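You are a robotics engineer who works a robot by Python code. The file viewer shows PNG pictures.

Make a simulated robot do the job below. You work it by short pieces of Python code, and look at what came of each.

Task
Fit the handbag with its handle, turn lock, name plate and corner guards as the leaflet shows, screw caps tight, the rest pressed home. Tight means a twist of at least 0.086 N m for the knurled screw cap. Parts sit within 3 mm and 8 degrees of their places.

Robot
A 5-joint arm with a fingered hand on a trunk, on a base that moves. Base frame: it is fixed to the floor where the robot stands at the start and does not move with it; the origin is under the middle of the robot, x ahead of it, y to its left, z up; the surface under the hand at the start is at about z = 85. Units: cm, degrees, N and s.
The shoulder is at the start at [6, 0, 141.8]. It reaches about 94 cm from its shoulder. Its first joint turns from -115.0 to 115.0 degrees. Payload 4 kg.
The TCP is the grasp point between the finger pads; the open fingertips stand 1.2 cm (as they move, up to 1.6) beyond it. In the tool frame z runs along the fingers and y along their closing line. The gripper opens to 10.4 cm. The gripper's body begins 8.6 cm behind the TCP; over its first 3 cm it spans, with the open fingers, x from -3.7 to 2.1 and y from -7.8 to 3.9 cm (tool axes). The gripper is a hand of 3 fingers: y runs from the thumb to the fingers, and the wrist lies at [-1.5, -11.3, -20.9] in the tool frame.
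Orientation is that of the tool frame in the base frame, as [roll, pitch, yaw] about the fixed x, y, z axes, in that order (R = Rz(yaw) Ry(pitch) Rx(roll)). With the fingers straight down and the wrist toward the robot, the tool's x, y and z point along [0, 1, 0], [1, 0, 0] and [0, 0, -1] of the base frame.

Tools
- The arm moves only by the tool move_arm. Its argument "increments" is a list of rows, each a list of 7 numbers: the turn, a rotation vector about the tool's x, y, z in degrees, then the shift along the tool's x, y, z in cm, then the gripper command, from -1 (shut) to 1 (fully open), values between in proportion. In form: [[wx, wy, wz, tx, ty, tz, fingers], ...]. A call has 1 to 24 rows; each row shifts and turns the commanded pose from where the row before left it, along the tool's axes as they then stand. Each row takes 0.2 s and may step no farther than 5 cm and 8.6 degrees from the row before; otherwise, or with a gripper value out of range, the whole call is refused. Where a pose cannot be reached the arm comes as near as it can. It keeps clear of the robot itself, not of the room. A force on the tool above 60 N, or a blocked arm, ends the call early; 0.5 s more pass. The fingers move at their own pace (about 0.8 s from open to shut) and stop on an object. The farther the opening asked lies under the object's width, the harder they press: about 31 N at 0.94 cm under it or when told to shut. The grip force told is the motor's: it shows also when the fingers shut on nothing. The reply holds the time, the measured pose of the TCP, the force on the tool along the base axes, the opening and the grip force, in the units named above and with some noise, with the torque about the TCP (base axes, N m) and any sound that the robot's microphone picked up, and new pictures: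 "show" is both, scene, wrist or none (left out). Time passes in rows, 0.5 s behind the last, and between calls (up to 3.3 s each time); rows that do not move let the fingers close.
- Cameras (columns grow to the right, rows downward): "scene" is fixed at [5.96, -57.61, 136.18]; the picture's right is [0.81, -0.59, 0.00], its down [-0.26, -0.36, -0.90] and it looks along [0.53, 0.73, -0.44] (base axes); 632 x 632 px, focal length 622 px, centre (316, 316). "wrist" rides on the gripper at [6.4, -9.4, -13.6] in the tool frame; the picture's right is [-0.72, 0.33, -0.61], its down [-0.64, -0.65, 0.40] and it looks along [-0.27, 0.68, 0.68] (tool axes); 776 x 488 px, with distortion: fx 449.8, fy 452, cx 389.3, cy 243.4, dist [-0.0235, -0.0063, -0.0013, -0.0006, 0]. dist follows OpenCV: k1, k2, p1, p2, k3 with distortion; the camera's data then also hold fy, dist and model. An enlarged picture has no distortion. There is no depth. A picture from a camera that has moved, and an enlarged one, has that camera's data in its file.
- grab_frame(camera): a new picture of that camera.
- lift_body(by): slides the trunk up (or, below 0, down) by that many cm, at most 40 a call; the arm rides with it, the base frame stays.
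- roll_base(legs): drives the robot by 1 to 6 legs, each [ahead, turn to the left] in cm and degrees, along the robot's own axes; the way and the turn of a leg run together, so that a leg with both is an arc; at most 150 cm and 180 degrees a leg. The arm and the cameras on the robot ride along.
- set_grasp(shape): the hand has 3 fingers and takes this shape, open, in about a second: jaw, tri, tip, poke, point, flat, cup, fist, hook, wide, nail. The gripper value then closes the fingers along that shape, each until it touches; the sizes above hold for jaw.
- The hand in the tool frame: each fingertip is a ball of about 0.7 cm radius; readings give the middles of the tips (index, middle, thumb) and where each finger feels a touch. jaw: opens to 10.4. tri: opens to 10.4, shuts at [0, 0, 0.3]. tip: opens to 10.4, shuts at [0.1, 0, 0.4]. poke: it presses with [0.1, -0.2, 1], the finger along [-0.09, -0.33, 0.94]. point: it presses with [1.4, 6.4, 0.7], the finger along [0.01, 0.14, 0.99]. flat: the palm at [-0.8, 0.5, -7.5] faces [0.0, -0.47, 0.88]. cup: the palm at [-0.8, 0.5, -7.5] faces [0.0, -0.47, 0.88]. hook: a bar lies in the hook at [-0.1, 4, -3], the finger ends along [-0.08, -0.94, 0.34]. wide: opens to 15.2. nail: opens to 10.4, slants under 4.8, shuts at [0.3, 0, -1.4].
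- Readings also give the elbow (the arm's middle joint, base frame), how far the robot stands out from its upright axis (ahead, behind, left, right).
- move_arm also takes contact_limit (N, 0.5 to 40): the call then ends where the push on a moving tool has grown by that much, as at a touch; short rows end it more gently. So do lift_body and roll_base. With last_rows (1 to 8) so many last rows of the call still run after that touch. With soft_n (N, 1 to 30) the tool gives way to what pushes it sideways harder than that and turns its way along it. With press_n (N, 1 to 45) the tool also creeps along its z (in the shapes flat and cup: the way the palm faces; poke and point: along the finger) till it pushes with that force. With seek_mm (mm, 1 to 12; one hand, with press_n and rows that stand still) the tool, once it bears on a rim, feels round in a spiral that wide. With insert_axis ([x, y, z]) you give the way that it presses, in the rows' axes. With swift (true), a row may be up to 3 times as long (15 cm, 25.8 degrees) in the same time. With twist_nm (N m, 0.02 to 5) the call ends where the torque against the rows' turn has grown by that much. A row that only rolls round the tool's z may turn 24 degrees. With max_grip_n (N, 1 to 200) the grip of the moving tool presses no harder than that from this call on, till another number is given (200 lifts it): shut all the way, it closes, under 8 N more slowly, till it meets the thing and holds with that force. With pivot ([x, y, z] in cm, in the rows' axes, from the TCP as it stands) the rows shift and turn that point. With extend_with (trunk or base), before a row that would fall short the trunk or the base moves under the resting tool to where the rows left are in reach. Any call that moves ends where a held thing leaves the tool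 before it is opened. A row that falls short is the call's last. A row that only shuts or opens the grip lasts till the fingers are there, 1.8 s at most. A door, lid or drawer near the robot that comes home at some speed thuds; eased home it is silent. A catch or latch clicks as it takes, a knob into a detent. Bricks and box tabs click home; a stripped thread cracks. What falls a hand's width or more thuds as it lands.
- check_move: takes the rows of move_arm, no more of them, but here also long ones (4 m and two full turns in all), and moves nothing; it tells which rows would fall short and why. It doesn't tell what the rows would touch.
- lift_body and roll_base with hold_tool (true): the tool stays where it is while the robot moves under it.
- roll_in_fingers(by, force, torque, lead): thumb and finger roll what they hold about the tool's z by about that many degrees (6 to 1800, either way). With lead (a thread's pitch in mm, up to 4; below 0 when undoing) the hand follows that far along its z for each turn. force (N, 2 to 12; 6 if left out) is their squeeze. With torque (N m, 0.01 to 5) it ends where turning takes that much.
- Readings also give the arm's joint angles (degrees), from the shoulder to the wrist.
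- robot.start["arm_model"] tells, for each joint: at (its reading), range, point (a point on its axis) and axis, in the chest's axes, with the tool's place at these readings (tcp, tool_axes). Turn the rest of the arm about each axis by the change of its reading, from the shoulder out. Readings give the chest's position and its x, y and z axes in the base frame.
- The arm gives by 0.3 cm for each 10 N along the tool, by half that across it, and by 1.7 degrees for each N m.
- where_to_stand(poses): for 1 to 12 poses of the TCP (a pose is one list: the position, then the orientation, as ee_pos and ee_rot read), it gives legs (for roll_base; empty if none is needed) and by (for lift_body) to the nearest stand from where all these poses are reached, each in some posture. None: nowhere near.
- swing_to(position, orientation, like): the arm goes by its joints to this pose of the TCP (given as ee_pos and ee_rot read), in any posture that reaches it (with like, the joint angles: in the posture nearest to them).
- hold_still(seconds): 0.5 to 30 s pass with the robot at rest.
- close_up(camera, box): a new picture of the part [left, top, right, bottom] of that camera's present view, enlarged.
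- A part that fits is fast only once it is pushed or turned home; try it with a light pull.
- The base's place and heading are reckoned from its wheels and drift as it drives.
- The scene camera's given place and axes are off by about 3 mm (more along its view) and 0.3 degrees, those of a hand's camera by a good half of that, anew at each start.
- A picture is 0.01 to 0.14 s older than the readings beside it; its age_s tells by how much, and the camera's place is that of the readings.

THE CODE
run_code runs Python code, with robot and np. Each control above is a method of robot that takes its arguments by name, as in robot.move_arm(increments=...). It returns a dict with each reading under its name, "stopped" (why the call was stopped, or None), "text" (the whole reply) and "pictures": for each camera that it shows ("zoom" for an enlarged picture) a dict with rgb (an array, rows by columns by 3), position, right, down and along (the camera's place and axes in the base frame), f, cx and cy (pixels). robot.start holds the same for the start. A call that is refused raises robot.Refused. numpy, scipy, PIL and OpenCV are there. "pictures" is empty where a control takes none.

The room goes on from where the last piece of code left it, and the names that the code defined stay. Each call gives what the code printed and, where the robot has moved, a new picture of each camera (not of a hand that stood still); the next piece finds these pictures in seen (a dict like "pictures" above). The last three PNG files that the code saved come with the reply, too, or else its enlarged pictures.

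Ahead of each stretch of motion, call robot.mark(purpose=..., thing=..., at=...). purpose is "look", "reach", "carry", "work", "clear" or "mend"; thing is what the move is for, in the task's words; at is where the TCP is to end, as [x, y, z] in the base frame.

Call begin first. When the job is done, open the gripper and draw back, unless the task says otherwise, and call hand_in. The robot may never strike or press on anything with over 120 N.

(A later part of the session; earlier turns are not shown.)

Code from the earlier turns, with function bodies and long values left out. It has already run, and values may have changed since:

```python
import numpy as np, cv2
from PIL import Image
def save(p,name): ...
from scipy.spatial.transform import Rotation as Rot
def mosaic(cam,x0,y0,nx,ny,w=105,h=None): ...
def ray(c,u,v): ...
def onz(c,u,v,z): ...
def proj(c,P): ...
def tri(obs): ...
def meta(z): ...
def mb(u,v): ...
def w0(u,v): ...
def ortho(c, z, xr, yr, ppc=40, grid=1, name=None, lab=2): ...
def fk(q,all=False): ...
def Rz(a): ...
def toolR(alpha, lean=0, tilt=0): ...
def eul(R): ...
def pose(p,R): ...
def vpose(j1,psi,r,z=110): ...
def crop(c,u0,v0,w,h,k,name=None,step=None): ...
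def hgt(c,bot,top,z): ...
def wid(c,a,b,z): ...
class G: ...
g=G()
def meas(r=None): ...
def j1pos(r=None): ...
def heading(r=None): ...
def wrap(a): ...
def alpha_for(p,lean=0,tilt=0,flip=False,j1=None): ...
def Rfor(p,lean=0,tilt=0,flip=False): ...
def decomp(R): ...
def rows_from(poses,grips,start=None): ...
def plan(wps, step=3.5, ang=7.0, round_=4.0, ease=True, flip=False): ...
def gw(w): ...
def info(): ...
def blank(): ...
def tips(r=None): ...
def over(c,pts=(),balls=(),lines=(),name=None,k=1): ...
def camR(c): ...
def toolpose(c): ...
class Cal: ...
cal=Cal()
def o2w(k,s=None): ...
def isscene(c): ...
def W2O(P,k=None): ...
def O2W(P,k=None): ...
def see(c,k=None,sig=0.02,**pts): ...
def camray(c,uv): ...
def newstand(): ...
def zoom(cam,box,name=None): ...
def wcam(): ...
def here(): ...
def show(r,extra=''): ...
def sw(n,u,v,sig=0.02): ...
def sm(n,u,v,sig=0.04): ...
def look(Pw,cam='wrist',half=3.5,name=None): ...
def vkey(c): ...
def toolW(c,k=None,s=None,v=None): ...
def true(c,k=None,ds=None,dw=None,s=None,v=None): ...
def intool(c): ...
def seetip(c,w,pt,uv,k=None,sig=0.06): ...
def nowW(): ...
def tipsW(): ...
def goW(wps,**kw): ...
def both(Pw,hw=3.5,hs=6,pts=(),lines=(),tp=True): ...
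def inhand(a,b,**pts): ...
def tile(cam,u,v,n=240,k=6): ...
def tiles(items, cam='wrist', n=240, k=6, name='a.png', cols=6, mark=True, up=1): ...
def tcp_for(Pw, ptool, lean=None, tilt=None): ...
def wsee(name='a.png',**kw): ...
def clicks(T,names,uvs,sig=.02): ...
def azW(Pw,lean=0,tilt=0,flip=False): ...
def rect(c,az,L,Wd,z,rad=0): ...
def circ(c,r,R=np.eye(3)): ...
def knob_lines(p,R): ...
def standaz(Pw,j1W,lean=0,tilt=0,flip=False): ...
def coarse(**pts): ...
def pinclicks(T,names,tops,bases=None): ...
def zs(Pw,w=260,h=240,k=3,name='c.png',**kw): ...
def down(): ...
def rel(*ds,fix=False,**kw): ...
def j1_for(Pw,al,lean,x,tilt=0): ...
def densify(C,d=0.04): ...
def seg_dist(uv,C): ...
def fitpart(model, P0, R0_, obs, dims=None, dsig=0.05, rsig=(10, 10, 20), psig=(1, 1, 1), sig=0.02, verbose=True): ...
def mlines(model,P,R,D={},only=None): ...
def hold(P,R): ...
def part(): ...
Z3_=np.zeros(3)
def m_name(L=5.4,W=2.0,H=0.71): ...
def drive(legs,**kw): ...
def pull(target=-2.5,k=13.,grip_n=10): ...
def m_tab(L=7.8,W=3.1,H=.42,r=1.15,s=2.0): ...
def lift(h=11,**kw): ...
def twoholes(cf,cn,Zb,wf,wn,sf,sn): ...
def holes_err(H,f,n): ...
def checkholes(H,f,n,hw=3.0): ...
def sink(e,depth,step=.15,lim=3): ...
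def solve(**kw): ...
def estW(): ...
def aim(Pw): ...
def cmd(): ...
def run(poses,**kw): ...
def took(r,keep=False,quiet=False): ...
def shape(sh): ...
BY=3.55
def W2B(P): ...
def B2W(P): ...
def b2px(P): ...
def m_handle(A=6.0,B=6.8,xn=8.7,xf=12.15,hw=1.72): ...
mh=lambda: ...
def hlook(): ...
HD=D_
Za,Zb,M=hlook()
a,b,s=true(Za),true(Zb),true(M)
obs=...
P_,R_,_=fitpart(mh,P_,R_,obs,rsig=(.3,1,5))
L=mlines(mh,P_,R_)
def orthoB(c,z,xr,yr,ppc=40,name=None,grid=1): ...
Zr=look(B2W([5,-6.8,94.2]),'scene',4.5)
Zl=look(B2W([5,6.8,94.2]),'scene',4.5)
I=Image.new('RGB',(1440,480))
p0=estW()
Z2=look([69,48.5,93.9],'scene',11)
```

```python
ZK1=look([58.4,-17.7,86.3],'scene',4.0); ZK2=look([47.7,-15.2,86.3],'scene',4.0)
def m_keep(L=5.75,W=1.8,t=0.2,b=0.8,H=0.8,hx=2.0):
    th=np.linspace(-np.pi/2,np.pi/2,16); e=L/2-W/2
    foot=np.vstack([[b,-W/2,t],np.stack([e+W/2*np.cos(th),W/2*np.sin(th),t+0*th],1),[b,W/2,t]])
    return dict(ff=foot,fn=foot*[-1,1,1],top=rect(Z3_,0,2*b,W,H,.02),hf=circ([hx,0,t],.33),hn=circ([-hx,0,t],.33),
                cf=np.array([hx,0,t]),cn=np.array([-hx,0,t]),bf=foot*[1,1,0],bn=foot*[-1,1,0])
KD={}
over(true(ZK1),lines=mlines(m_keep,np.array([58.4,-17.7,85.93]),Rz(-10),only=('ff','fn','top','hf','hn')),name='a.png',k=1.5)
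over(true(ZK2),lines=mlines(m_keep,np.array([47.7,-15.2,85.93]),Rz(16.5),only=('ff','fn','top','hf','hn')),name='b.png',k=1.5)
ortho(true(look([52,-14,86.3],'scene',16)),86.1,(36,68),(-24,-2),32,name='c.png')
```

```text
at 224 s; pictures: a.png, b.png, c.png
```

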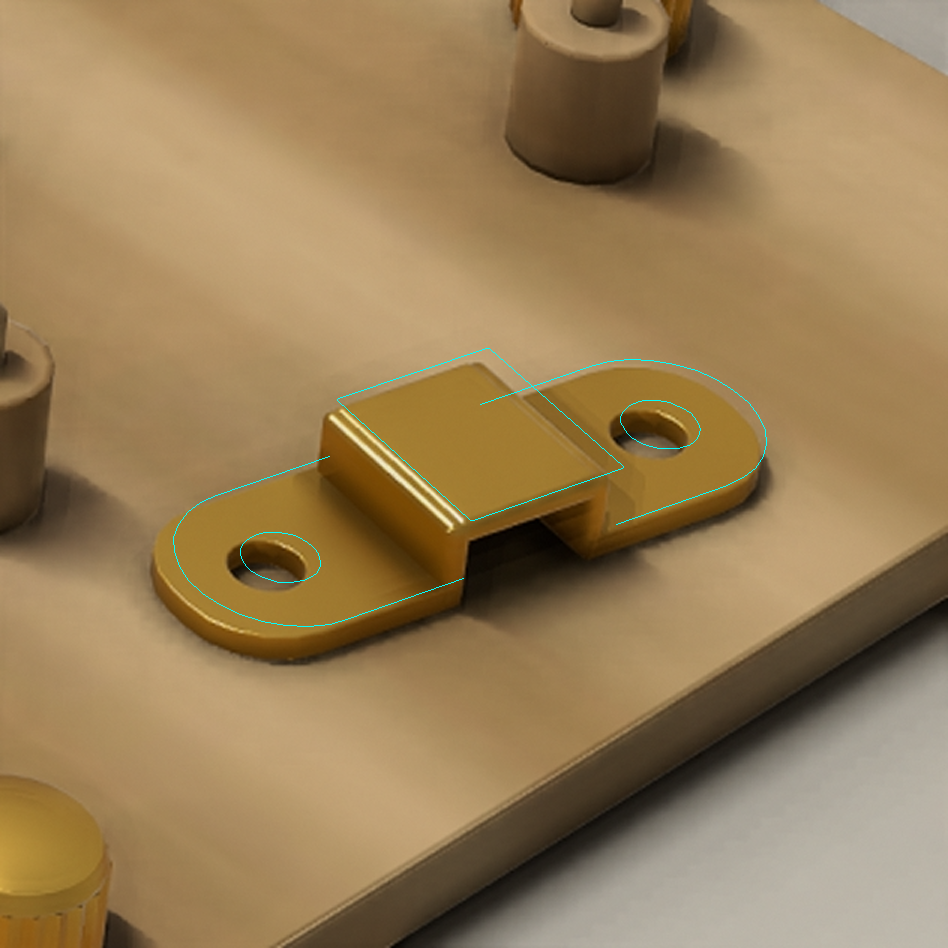

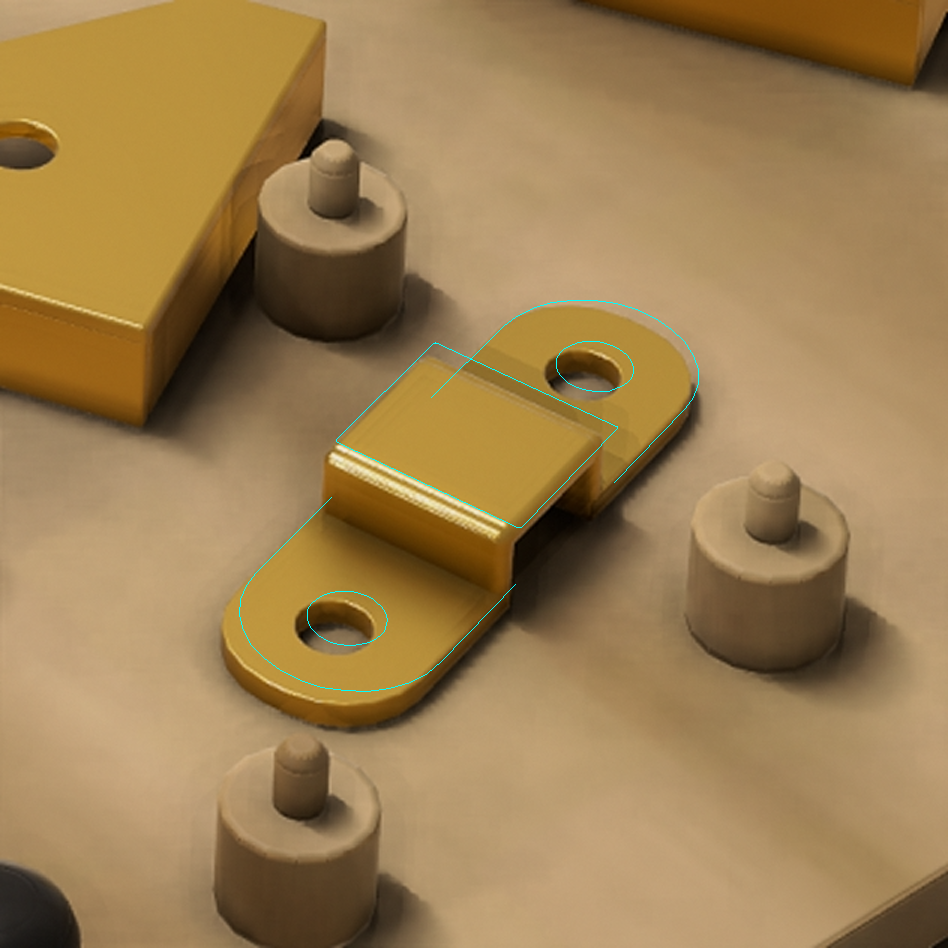

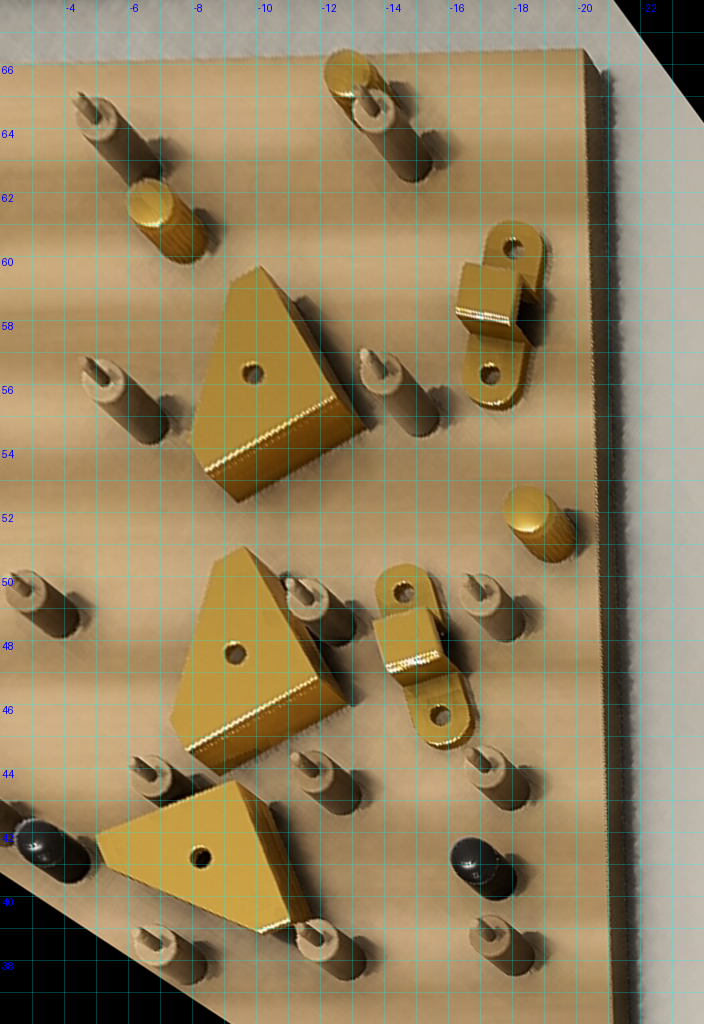

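```python
c1=true(crop(ZK1,0,0,632,632,1.5)); c2=true(crop(ZK2,0,0,632,632,1.5))
o1=[(c1,'cn',[(268,565)]),(c1,'cf',[(650,433)]),(c1,'top',[(400,385),(540,417),(540,503),(395,470)]),(c1,'fn',[(156,560),(200,503),(300,637),(420,598),(280,474)]),(c1,'ff',[(630,366),(758,440),(700,497),(560,385)])]
o2=[(c2,'cn',[(336,627)]),(c2,'cf',[(584,374)]),(c2,'top',[(378,402),(515,397),(556,487),(420,497)]),(c2,'fn',[(224,625),(280,548),(330,702),(460,642)]),(c2,'ff',[(580,305),(690,375),(650,445),(495,337)])]
K1P,K1R,KD=fitpart(m_keep,np.array([58.3,-17.7,85.93]),Rz(-10),o1,dims=dict(L=5.75,W=1.8,b=.8,H=.8),dsig=.1,rsig=(.05,.05,10),psig=(1,1,.005))
K2P,K2R,KD2=fitpart(m_keep,np.array([47.6,-15.2,85.93]),Rz(16.5),o2,dims=dict(L=5.75,W=1.8,b=.8,H=.8),dsig=.1,rsig=(.05,.05,10),psig=(1,1,.005))
print(j1_for(K1P,eul(K1R)[2],0,0.0), j1_for(K2P,eul(K2R)[2],0,0.3))
print(j1_for(B2W([6.29,6.8,94.2]),BY,0,-.8), j1_for(B2W([6.29,-6.8,94.2]),BY,0,-.8), O2W(j1pos()))
for KP,KR in ((K1P,K1R),(K2P,K2R)):
    R=toolR(eul(KR)[2]-cal.stand[cal.k][2]); print(robot.where_to_stand(poses=[[float(v) for v in np.r_[W2O(KP),Rot.from_matrix(R).as_euler('xyz',degrees=True)]]])['text'])
save(dict(rgb=robot.start['pictures']['wrist']['rgb']),'a.png')
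```

```text
fit P [ 58.24  -17.706  85.93 ] rpy [  0.001  -0.001 -10.227] {'L': np.float64(5.84), 'W': np.float64(1.8), 'b': np.float64(0.77), 'H': np.float64(0.77)} rms 0.012 max 0.029 sd [0.014 0.01  0.005 0.05  0.05  0.3  ]
fit P [ 47.553 -15.223  85.93 ] rpy [-0.001 -0.002 16.354] {'L': np.float64(5.84), 'W': np.float64(1.78), 'b': np.float64(0.79), 'H': np.float64(0.77)} rms 0.010 max 0.019 sd [0.013 0.011 0.005 0.05  0.05  0.26 ]
(-8.7, np.float64(47.6), np.float64(106.9)) (-30.7, np.float64(38.3), np.float64(106.9))
(49.5, np.float64(63.7), np.float64(115.1)) (35.8, np.float64(64.6), np.float64(115.1)) [ -0.163  40.739 119.85 ]
legs: [[0.0, -9.5], [-45.62, 0.0], [0.0, -50.5]]
by: 0.0
legs: None
by: None
at 224 s; pictures: scene, wrist, a.png
```

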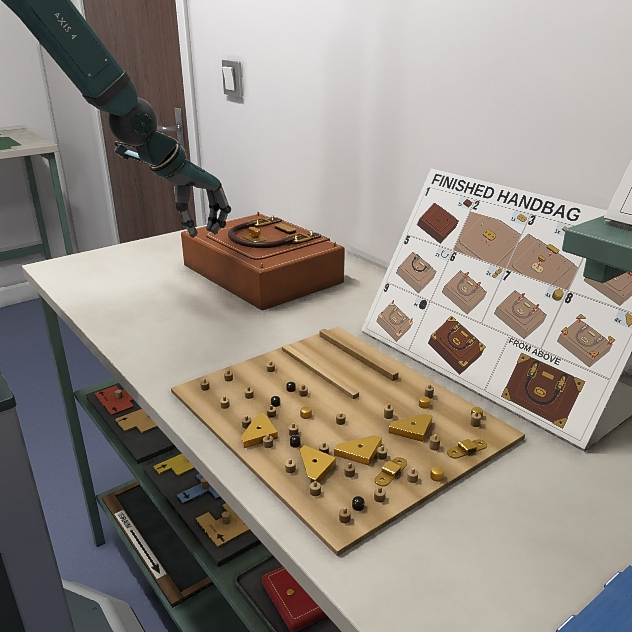

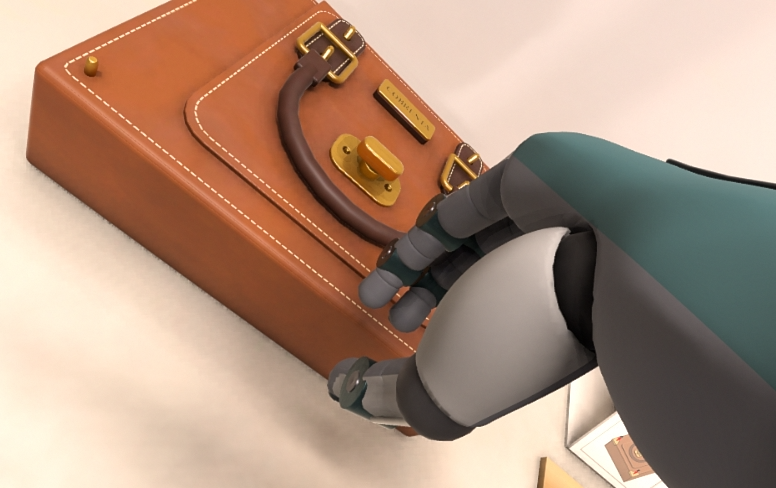

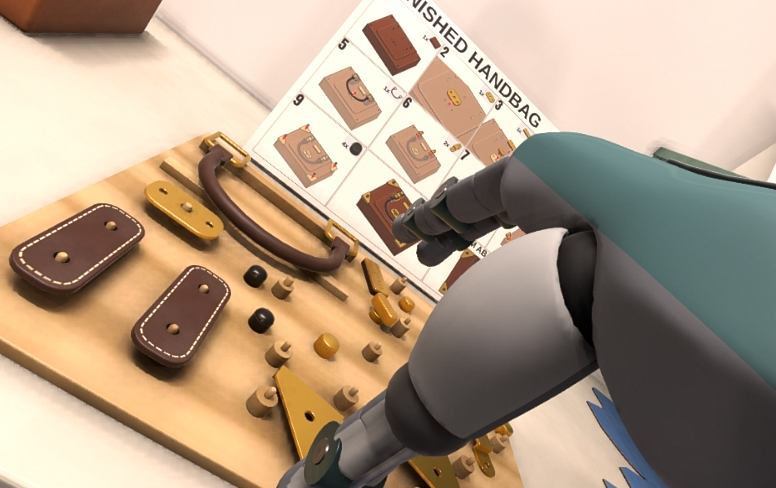

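```python
W0=dict(robot.start['pictures']['wrist']); W0['k']=0
Zs=zoom('scene',[532,180,632,300],'a.png')
cw=crop(W0,620,110,156,110,6,'b.png')
print(Zs['rgb'].shape)
for az in (10,13,16.35,20,24):
  for le in (0,):
    R=toolR(az-cal.stand[cal.k][2],le); print(az,robot.where_to_stand(poses=[[float(v) for v in np.r_[W2O(K2P+[0,0,1]),Rot.from_matrix(R).as_euler('xyz',degrees=True)]]])['text'].replace('\n',' '))
```

```text
(632, 632, 3)
10 legs: None by: None
13 legs: None by: None
16.35 legs: None by: None
20 legs: None by: None
24 legs: None by: None
at 224 s; pictures: scene, wrist, a.png, b.png
```

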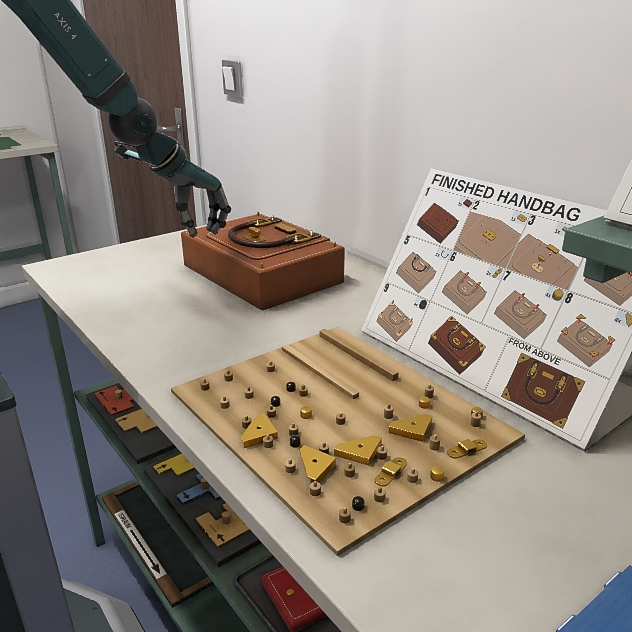

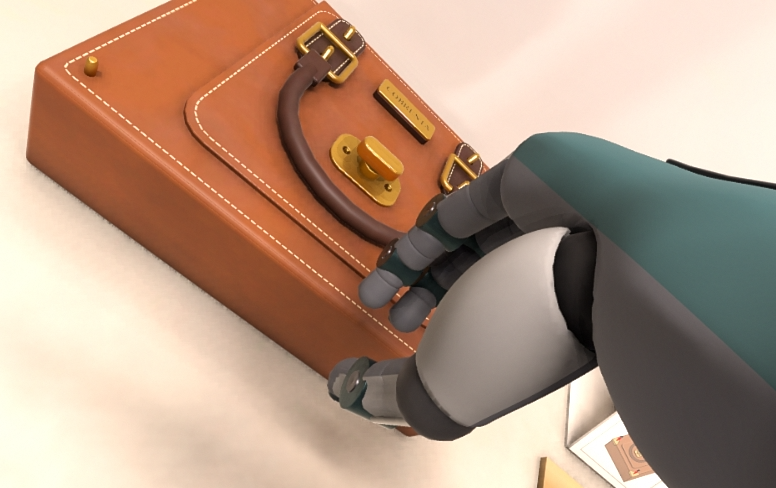

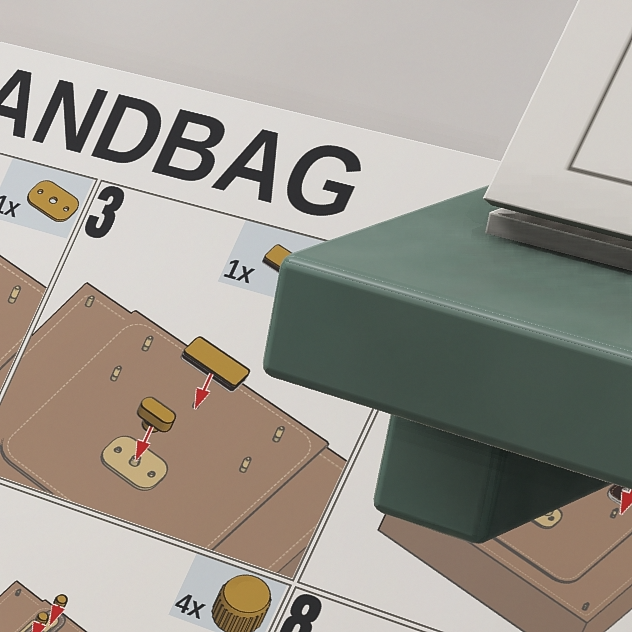

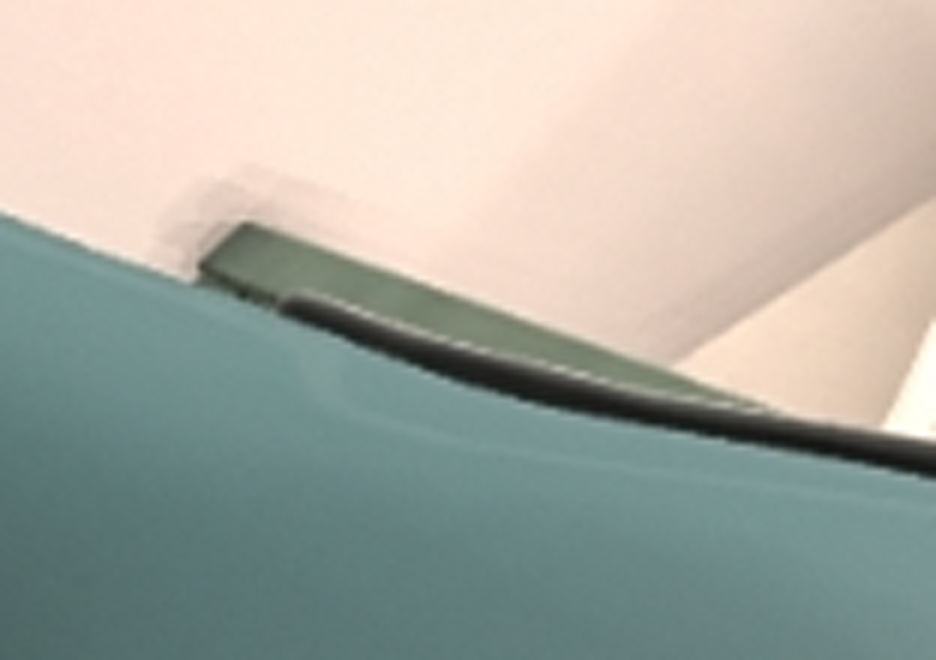

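```python
tw=true(W0)
for uv in ((205/6+620,265/6+110),(248/6+620,225/6+110),(770/6+620,410/6+110)):
    o,d=ray(tw,*uv); print([np.round(o+d*(x-o[0])/d[0],1) for x in (92,80,70,60)])
ts=true(Zs)
for uv in ((284,258),(265,372),(485,187),(378,515)):
    o,d=ray(ts,*uv); print(uv,[np.round(o+d*(x-o[0])/d[0],1) for x in (45,50,55,60,65,70)])
for y in (-10,-20,-25,-30,-35,-45):
  for az in (0,):
    R=toolR(az-cal.stand[cal.k][2],0); print(y,robot.where_to_stand(poses=[[float(v) for v in np.r_[W2O([50,y,92]),Rot.from_matrix(R).as_euler('xyz',degrees=True)]]])['text'].replace('\n',' '))
blank()
```

```text
[array([ 92. , -31.7, 120.1]), array([ 80. , -25. , 117.3]), array([ 70. , -19.4, 115.1]), array([ 60. , -13.9, 112.8])]
[array([ 92. , -31.7, 121.5]), array([ 80. , -25. , 118.5]), array([ 70. , -19.4, 116. ]), array([ 60. , -13.9, 113.5])]
[array([ 92. , -46.8, 128.1]), array([ 80. , -37.6, 124. ]), array([ 70. , -29.9, 120.6]), array([ 60. , -22.3, 117.2])]
(284, 258) [array([ 45. , -33.7, 122.1]), array([ 50. , -30.7, 120.3]), array([ 55. , -27.6, 118.4]), array([ 60. , -24.6, 116.6]), array([ 65. , -21.5, 114.8]), array([ 70. , -18.5, 113. ])]
(265, 372) [array([ 45. , -33.8, 120.5]), array([ 50. , -30.7, 118.4]), array([ 55. , -27.7, 116.4]), array([ 60. , -24.6, 114.4]), array([ 65. , -21.6, 112.4]), array([ 70. , -18.6, 110.3])]
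(485, 187) [array([ 45. , -36.3, 123.7]), array([ 50. , -33.6, 122.1]), array([ 55. , -30.9, 120.5]), array([ 60. , -28.2, 118.9]), array([ 65. , -25.4, 117.3]), array([ 70. , -22.7, 115.7])]
(378, 515) [array([ 45. , -35.8, 119. ]), array([ 50. , -33. , 116.8]), array([ 55. , -30.2, 114.6]), array([ 60. , -27.4, 112.4]), array([ 65. , -24.6, 110.2]), array([ 70. , -21.9, 108. ])]
-10 legs: None by: None
-20 legs: None by: None
-25 legs: None by: None
-30 legs: None by: None
-35 legs: None by: None
-45 legs: None by: None
at 224 s; pictures: scene, wrist, blank.png
```

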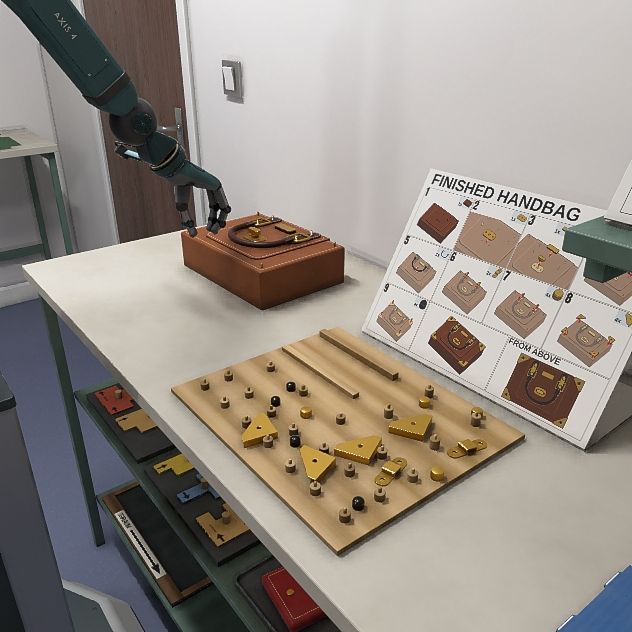

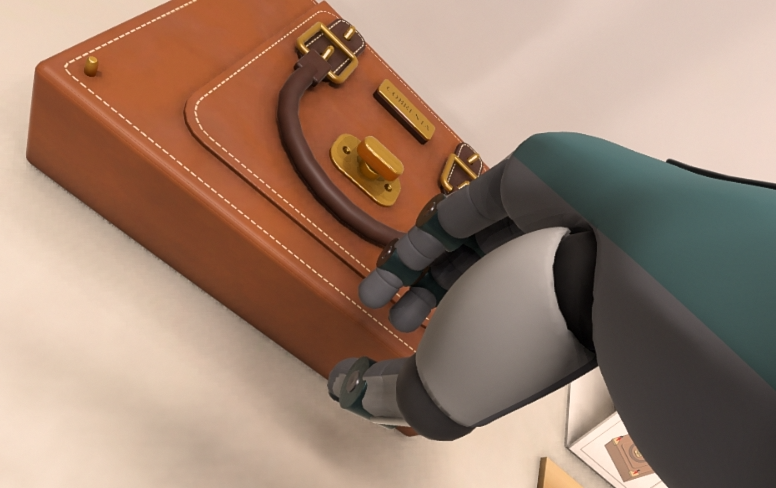

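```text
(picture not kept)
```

```python
robot.mark(purpose='reach',thing='keeper',at=[58.2,-17.9,85.6])
shape('nail')
print(j1_for(K1P+[0,-.05,0],eul(K1R)[2],0,0.5))
r=drive([(-49.4,0)])
over(true(g.cam),pts=[cal.L[n] for n in ('p1','p3','p_knob','rail_t3','rail_b','board_fl','pm','gcap2','pn','p_far','ph','gcap1')],name='a.png',k=1.6)
```

```text
t 224.8 odo [55.26 43.63 98.87] W [54.13 44.98 98.87] azW 2.8 lean -0.0 tilt -0.0 F [-0.1, 0.7, -0.5] M [0.0, 0.02, 0.02] w 9.88 gf 0.1  
(-8.9, np.float64(47.0), np.float64(106.9))
t 227.5 odo [54.47 -5.67 98.99] W [55.09 -4.31 98.99] azW 3.0 lean -0.0 tilt 0.2 F [0.1, -1.6, -1.3] M [0.03, 0.03, 0.0] w 9.80 gf 0.1  
   J1 W [  1.052  -8.999 119.84 ] base W [  1.182 -14.998] heading W 91.25
at 228 s; pictures: scene, wrist, a.png
```

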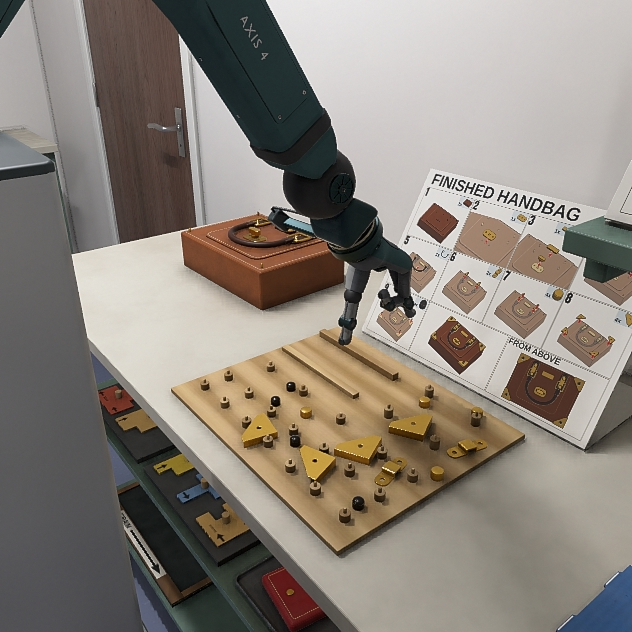

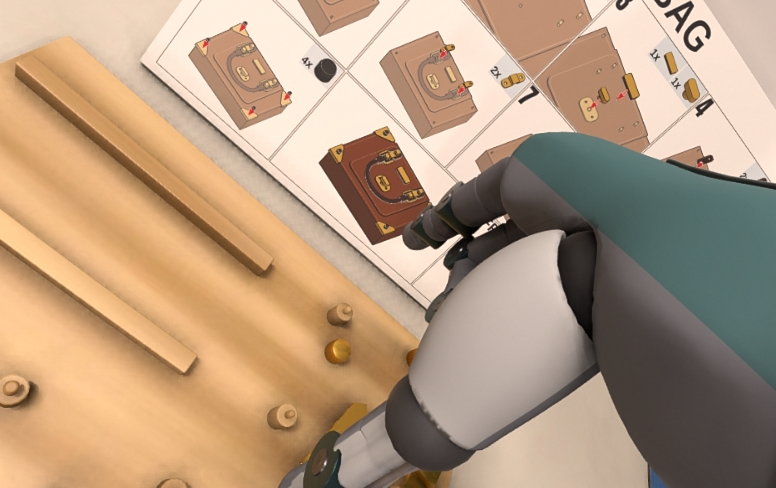

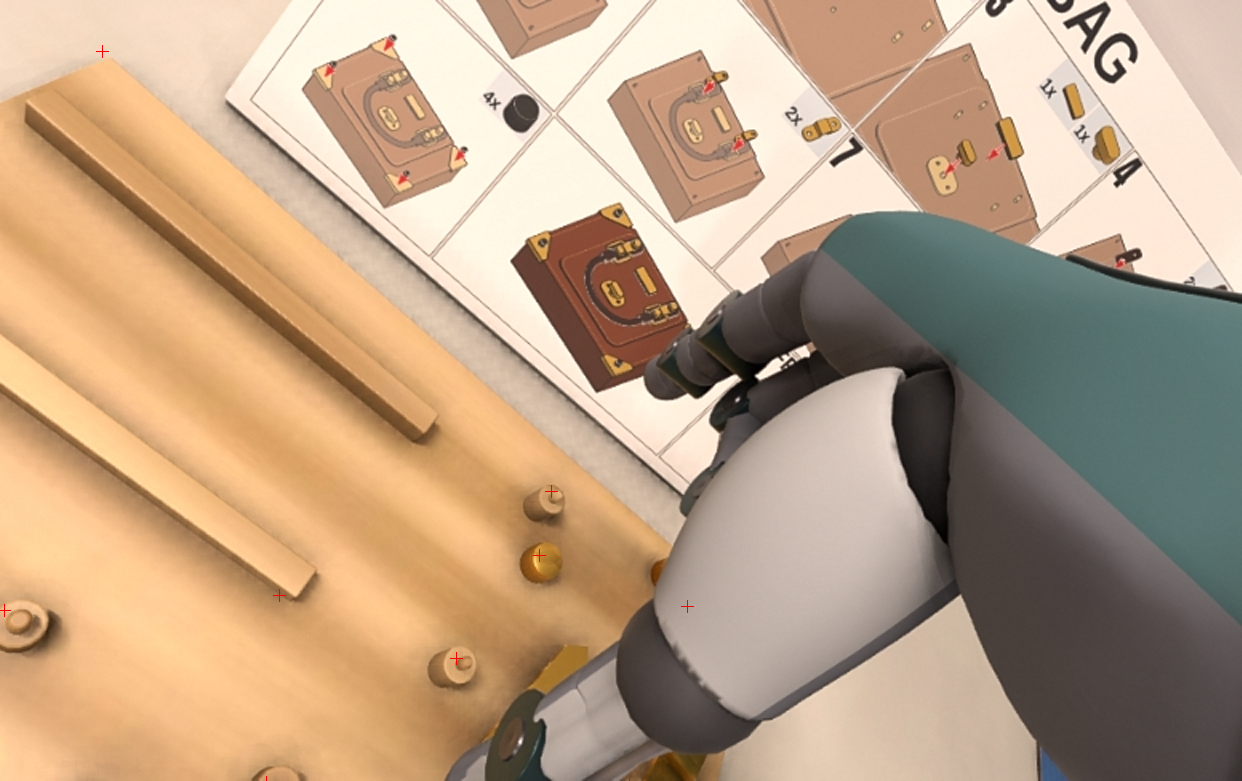

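```python
coarse(p1=(19/1.6,618/1.6),p_knob=(465/1.6,663/1.6),pm=(557/1.6,497/1.6),board_fl=(109/1.6,58/1.6))
NC=np.array([0.05,0,-0.6])   # middle between the nails' lowest points, tool frame
tgt=tcp_for(K1P+[0,0,3.2],NC); print(tgt,azW(tgt))
r=goW([tgt+[0,1,3.0],tgt],grip=gw(1.9),step=3.0,round_=3,max_grip_n=6)
print(g.st['fingertips'])
N_=['pn','p_far','pm','p_knob','gcap3','gcap2']
T=tiles(N_,n=280,k=5,cols=3,name='c.png')
mk=lambda: m_keep(L=5.84,W=1.8,b=.78,H=.77)
KL=('ff','fn','top','hf','hn')
a,b=both(K1P+[0,0,1.5],4,5,lines=mlines(mk,K1P,K1R,only=KL))
```

```text
rms cm 0.042 worst [(('p1', 13, 'W'), [-0.06, 0.01]), (('pm', 13, 'W'), [0.02, -0.04]), (('board_fl', 13, 'W'), [0.04, 0.01])]
stand 13 [ 0.914 -0.147  1.947] view [-0.001  0.004  0.009 -0.    -0.001 -0.003]
[ 58.23  -17.755  88.53 ] -10.612514150588144
t 232.8 odo [ 57.33 -19.83  88.46] W [ 58.39 -18.03  88.46] azW -10.8 lean -0.1 tilt 0.0 F [0.1, -0.1, 0.5] M [-0.02, 0.02, 0.03] w 1.95 gf 0.1  
[[0.31, 1.64, -1.45], [-0.89, -0.38, -4.72], [0.18, -1.7, -1.46]]
at 233 s; pictures: scene, wrist, c.png, a.png, b.png
```

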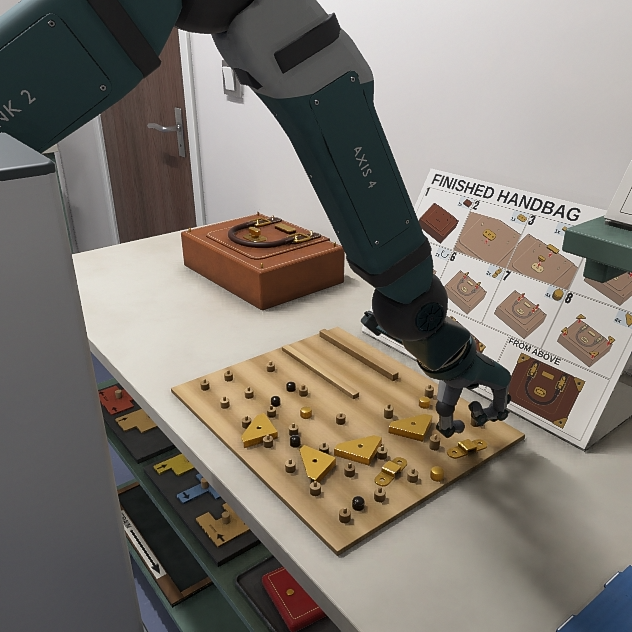

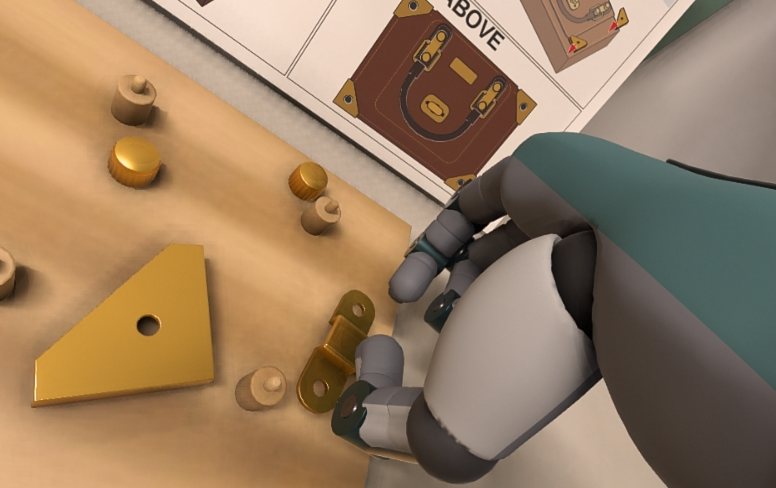

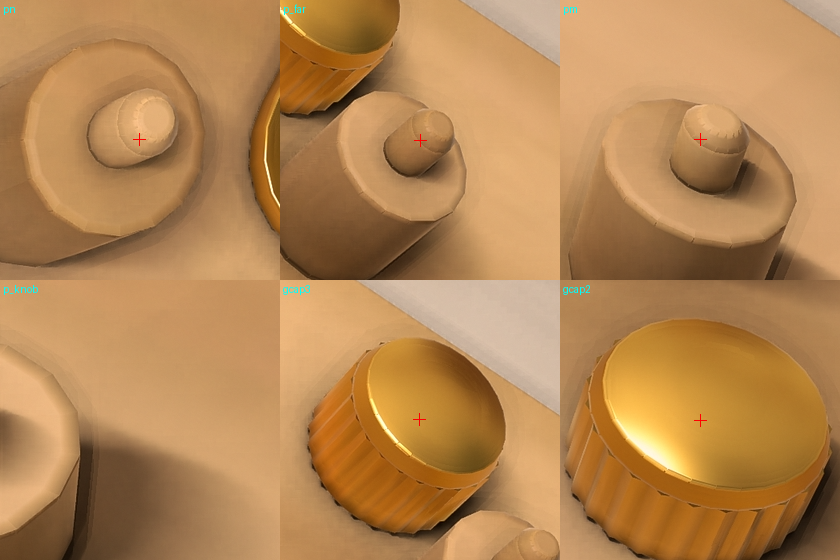

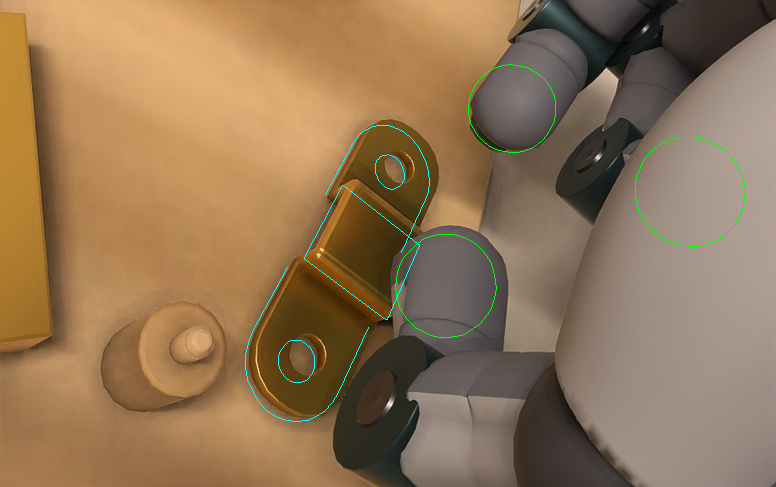

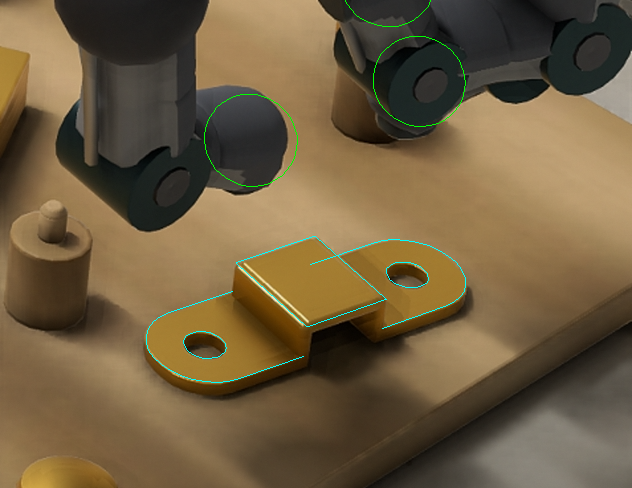

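```python
cal.L['K1n']=K1P+K1R@[-2,0,.2]; cal.L['K1f']=K1P+K1R@[2,0,.2]
for n in ('K1n','K1f'): cal.prior[n]=(cal.L[n].copy(),np.array([.03,.03,.02]))
clicks(T,N_,[(155,112),(436,124),(716,121),None,None,None],sig=.04); see(a,K1n=(303,355),K1f=(395,167)); solve(only=cal.k)
print(nowW()[0],decomp(nowW()[1]))
p,R=nowW(); 
pts=[p+R@np.array(q) for q in ([0.05,1.2,-.9],[0.05,-1.2,-.9])]
Z=zs(p+[0,0,1.2],w=400,h=300,k=3,name='c.png',balls=[(t,.7) for t in tipsW()[[0,2]]],pts=pts)
```

```text
rms cm 0.033 worst [(('pn', 13, 'W'), [-0.01, 0.06]), (('p_far', 13, 'W'), [-0.02, 0.03]), (('K1f', 13, 'W'), [0.01, -0.01])]
stand 13 [ 0.738 -0.276  2.19 ] view [-0.002  0.003 -0.084 -0.005 -0.01  -0.002]
[ 58.228 -17.914  88.379] (np.float64(-10.573327336529609), np.float64(-0.1272734110398726), np.float64(-0.008650955424435378))
at 233 s; pictures: c.png
```

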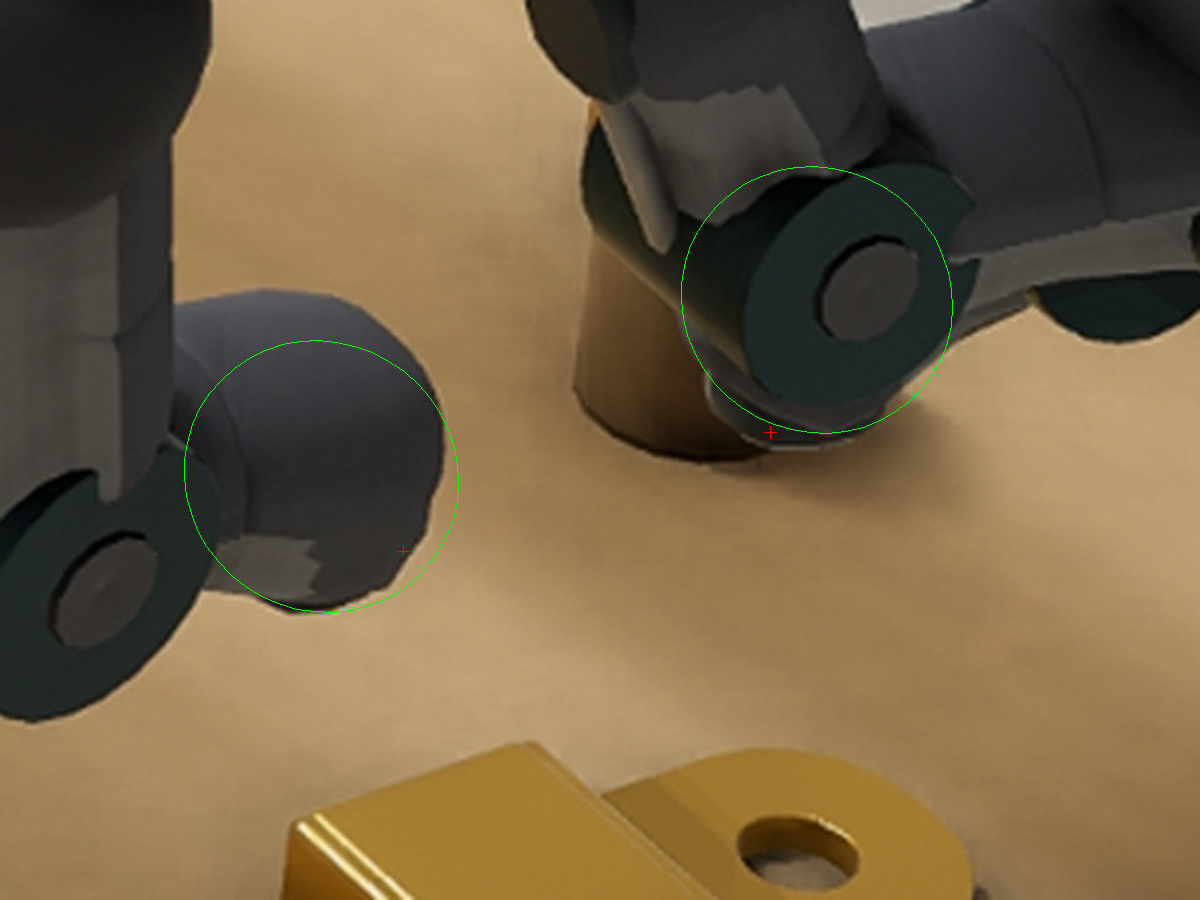

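```python
NC=np.array([0.1,-0.03,-0.6])
tgt=tcp_for(K1P+[0,0,.2],NC); d=tgt-estW(); print(d)
r=rel([d[0]*.6,d[1]*.6,-.7],[d[0]*.4,d[1]*.4,-1.0],[0,0,d[2]+1.7+.45])
r=rel(*[[0,0,-.13]]*6,contact_limit=1.5)
print(g.st['fingertips'])
a,b=both(K1P+[0,0,.5],3.2,5,lines=mlines(mk,K1P,K1R,only=KL))
```

```text
[ 0.023  0.104 -2.849]
t 233.8 odo [ 57.12 -19.5   86.19] W [ 58.01 -17.6   86.19] azW -10.5 lean -0.1 tilt 0.1 F [0.0, -0.9, -0.2] M [0.0, 0.01, 0.0] w 1.95 gf 0.0  
t 235.4 odo [ 57.39 -19.65  85.3 ] W [ 58.28 -17.74  85.3 ] azW -10.5 lean -0.1 tilt 0.1 F [-0.5, 0.0, 0.7] M [0.02, -0.02, 0.0] w 1.95 gf 0.1  
    touch: [[0.66, 1.3, -0.71], -, -]
[[0.31, 1.64, -1.45], [-0.89, -0.38, -4.72], [0.18, -1.7, -1.46]]
at 235 s; pictures: scene, wrist, a.png, b.png
```

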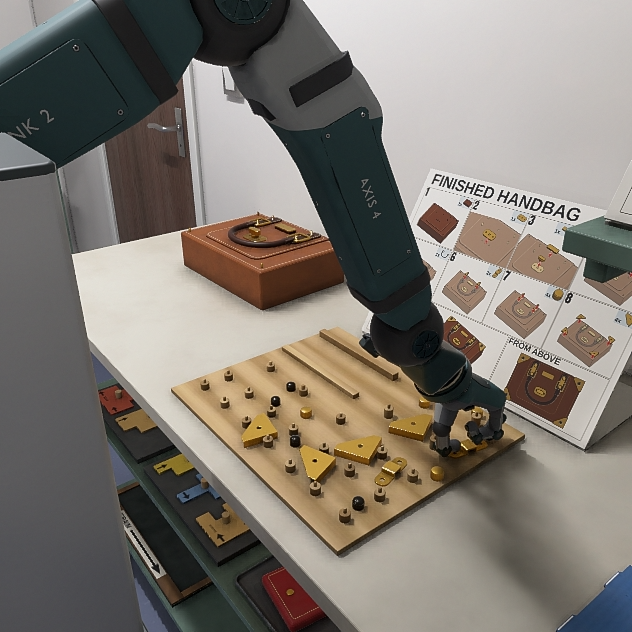

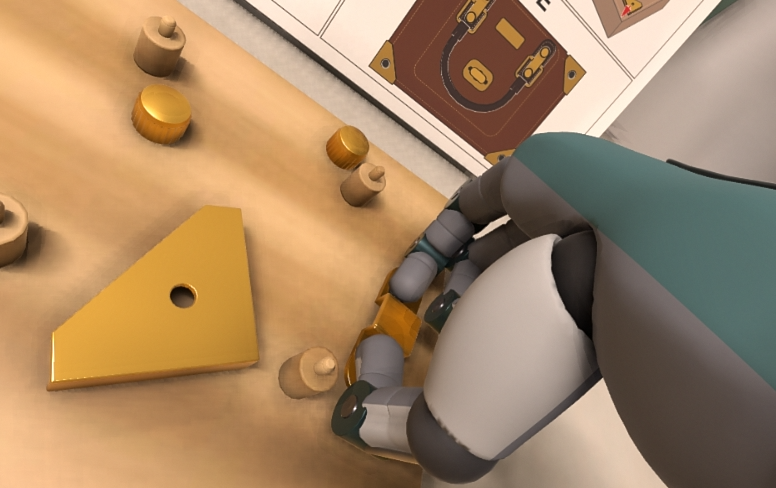

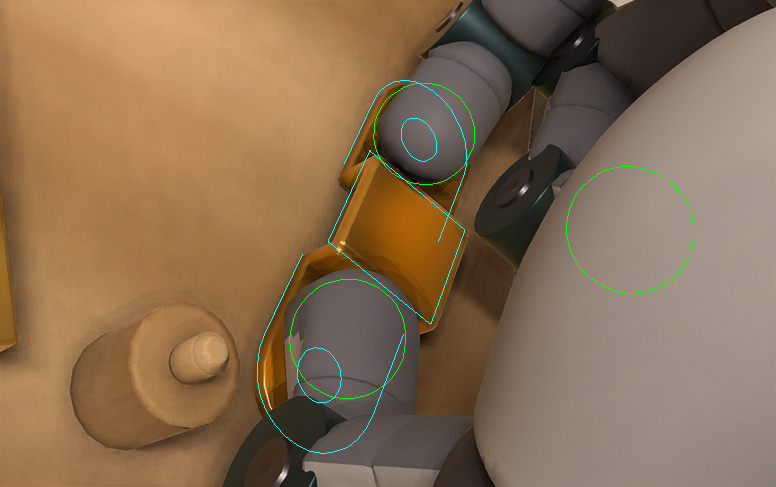

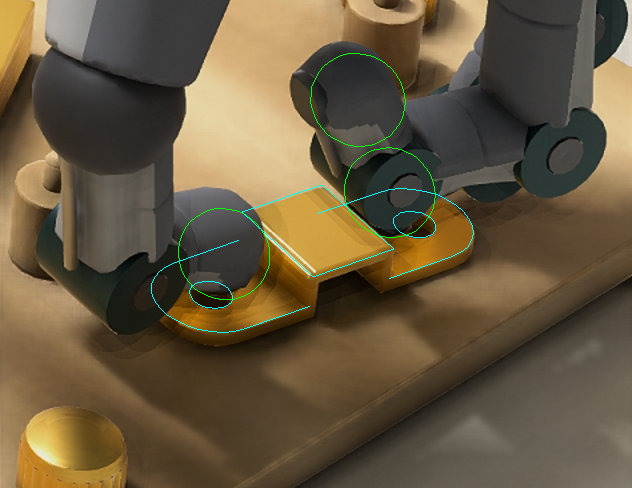

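```python
r=rel([0,0,-0.05],[0,0,0],[0,0,0],grip=[g.grip,-1,-1],max_grip_n=6)
print(g.st['fingertips'])
a,b=both(K1P+[0,0,.5],3.2,5,lines=mlines(mk,K1P,K1R,only=KL),tp=False)
```

```text
t 236.9 odo [ 57.37 -19.48  85.43] W [ 58.26 -17.57  85.43] azW -10.5 lean -0.1 tilt 0.0 F [0.6, 0.1, 1.0] M [0.02, 0.0, 0.0] w 1.36 gf 5.6  
    mean force: [-0.16, -0.24, 1.64]
    touch: [[0.06, 0.79, -1.01], -, [0.06, -0.89, -1.08]]
[[0.26, 1.37, -1.39], [-0.92, -0.32, -5.41], [0.24, -1.51, -1.58]]
at 237 s; pictures: scene, wrist, a.png, b.png
```

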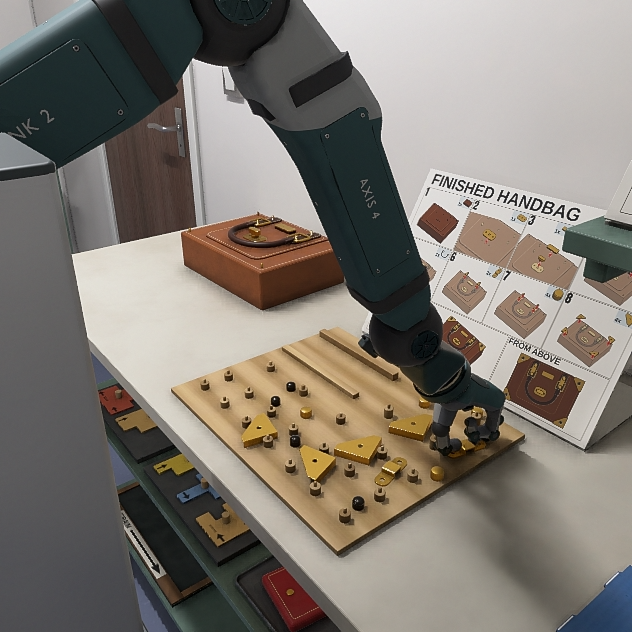

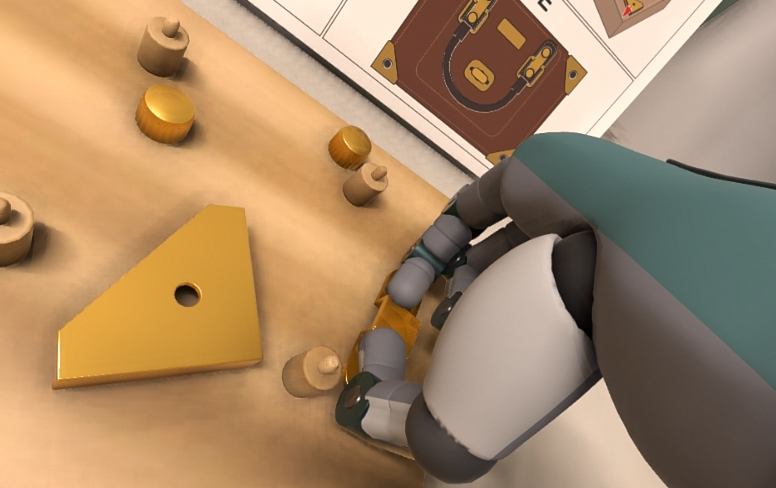

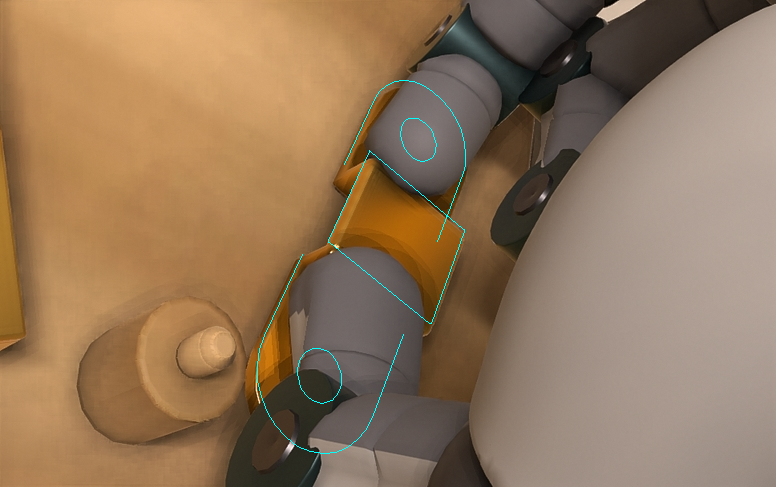

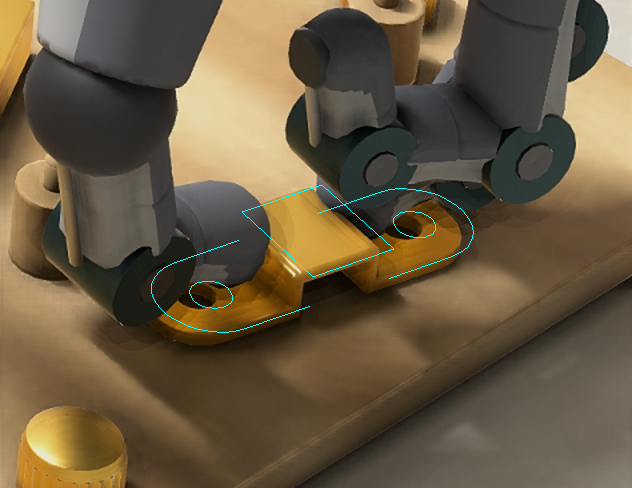

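```python
robot.mark(purpose='carry',thing='keeper',at=[74.05,55.6,93.6])
r=lift(12.3,grip=-1,max_grip_n=7)
print(g.st['fingertips'])
p,R=nowW(); P_=p+R@[0.0,-0.05,-0.5]; R_=Rz(decomp(R)[0])
Za=look(P_,'wrist',3.2); Zb=look(P_,'scene',4.2)
L=mlines(mk,P_,R_,only=KL); over(true(Za),lines=L,name='a.png'); over(true(Zb),lines=L,name='b.png',k=1.5)
```

```text
t 238.8 odo [ 57.17 -19.55  97.57] W [ 58.07 -17.65  97.57] azW -10.5 lean -0.2 tilt 0.1 F [0.1, 0.1, 0.2] M [0.02, 0.01, 0.0] w 1.30 gf 7.0  
    touch: [[0.1, 0.78, -1.03], -, [0.11, -0.87, -1.01]]
[[0.26, 1.37, -1.39], [-0.94, -0.31, -5.78], [0.24, -1.51, -1.58]]
at 239 s; pictures: scene, wrist, a.png, b.png
```

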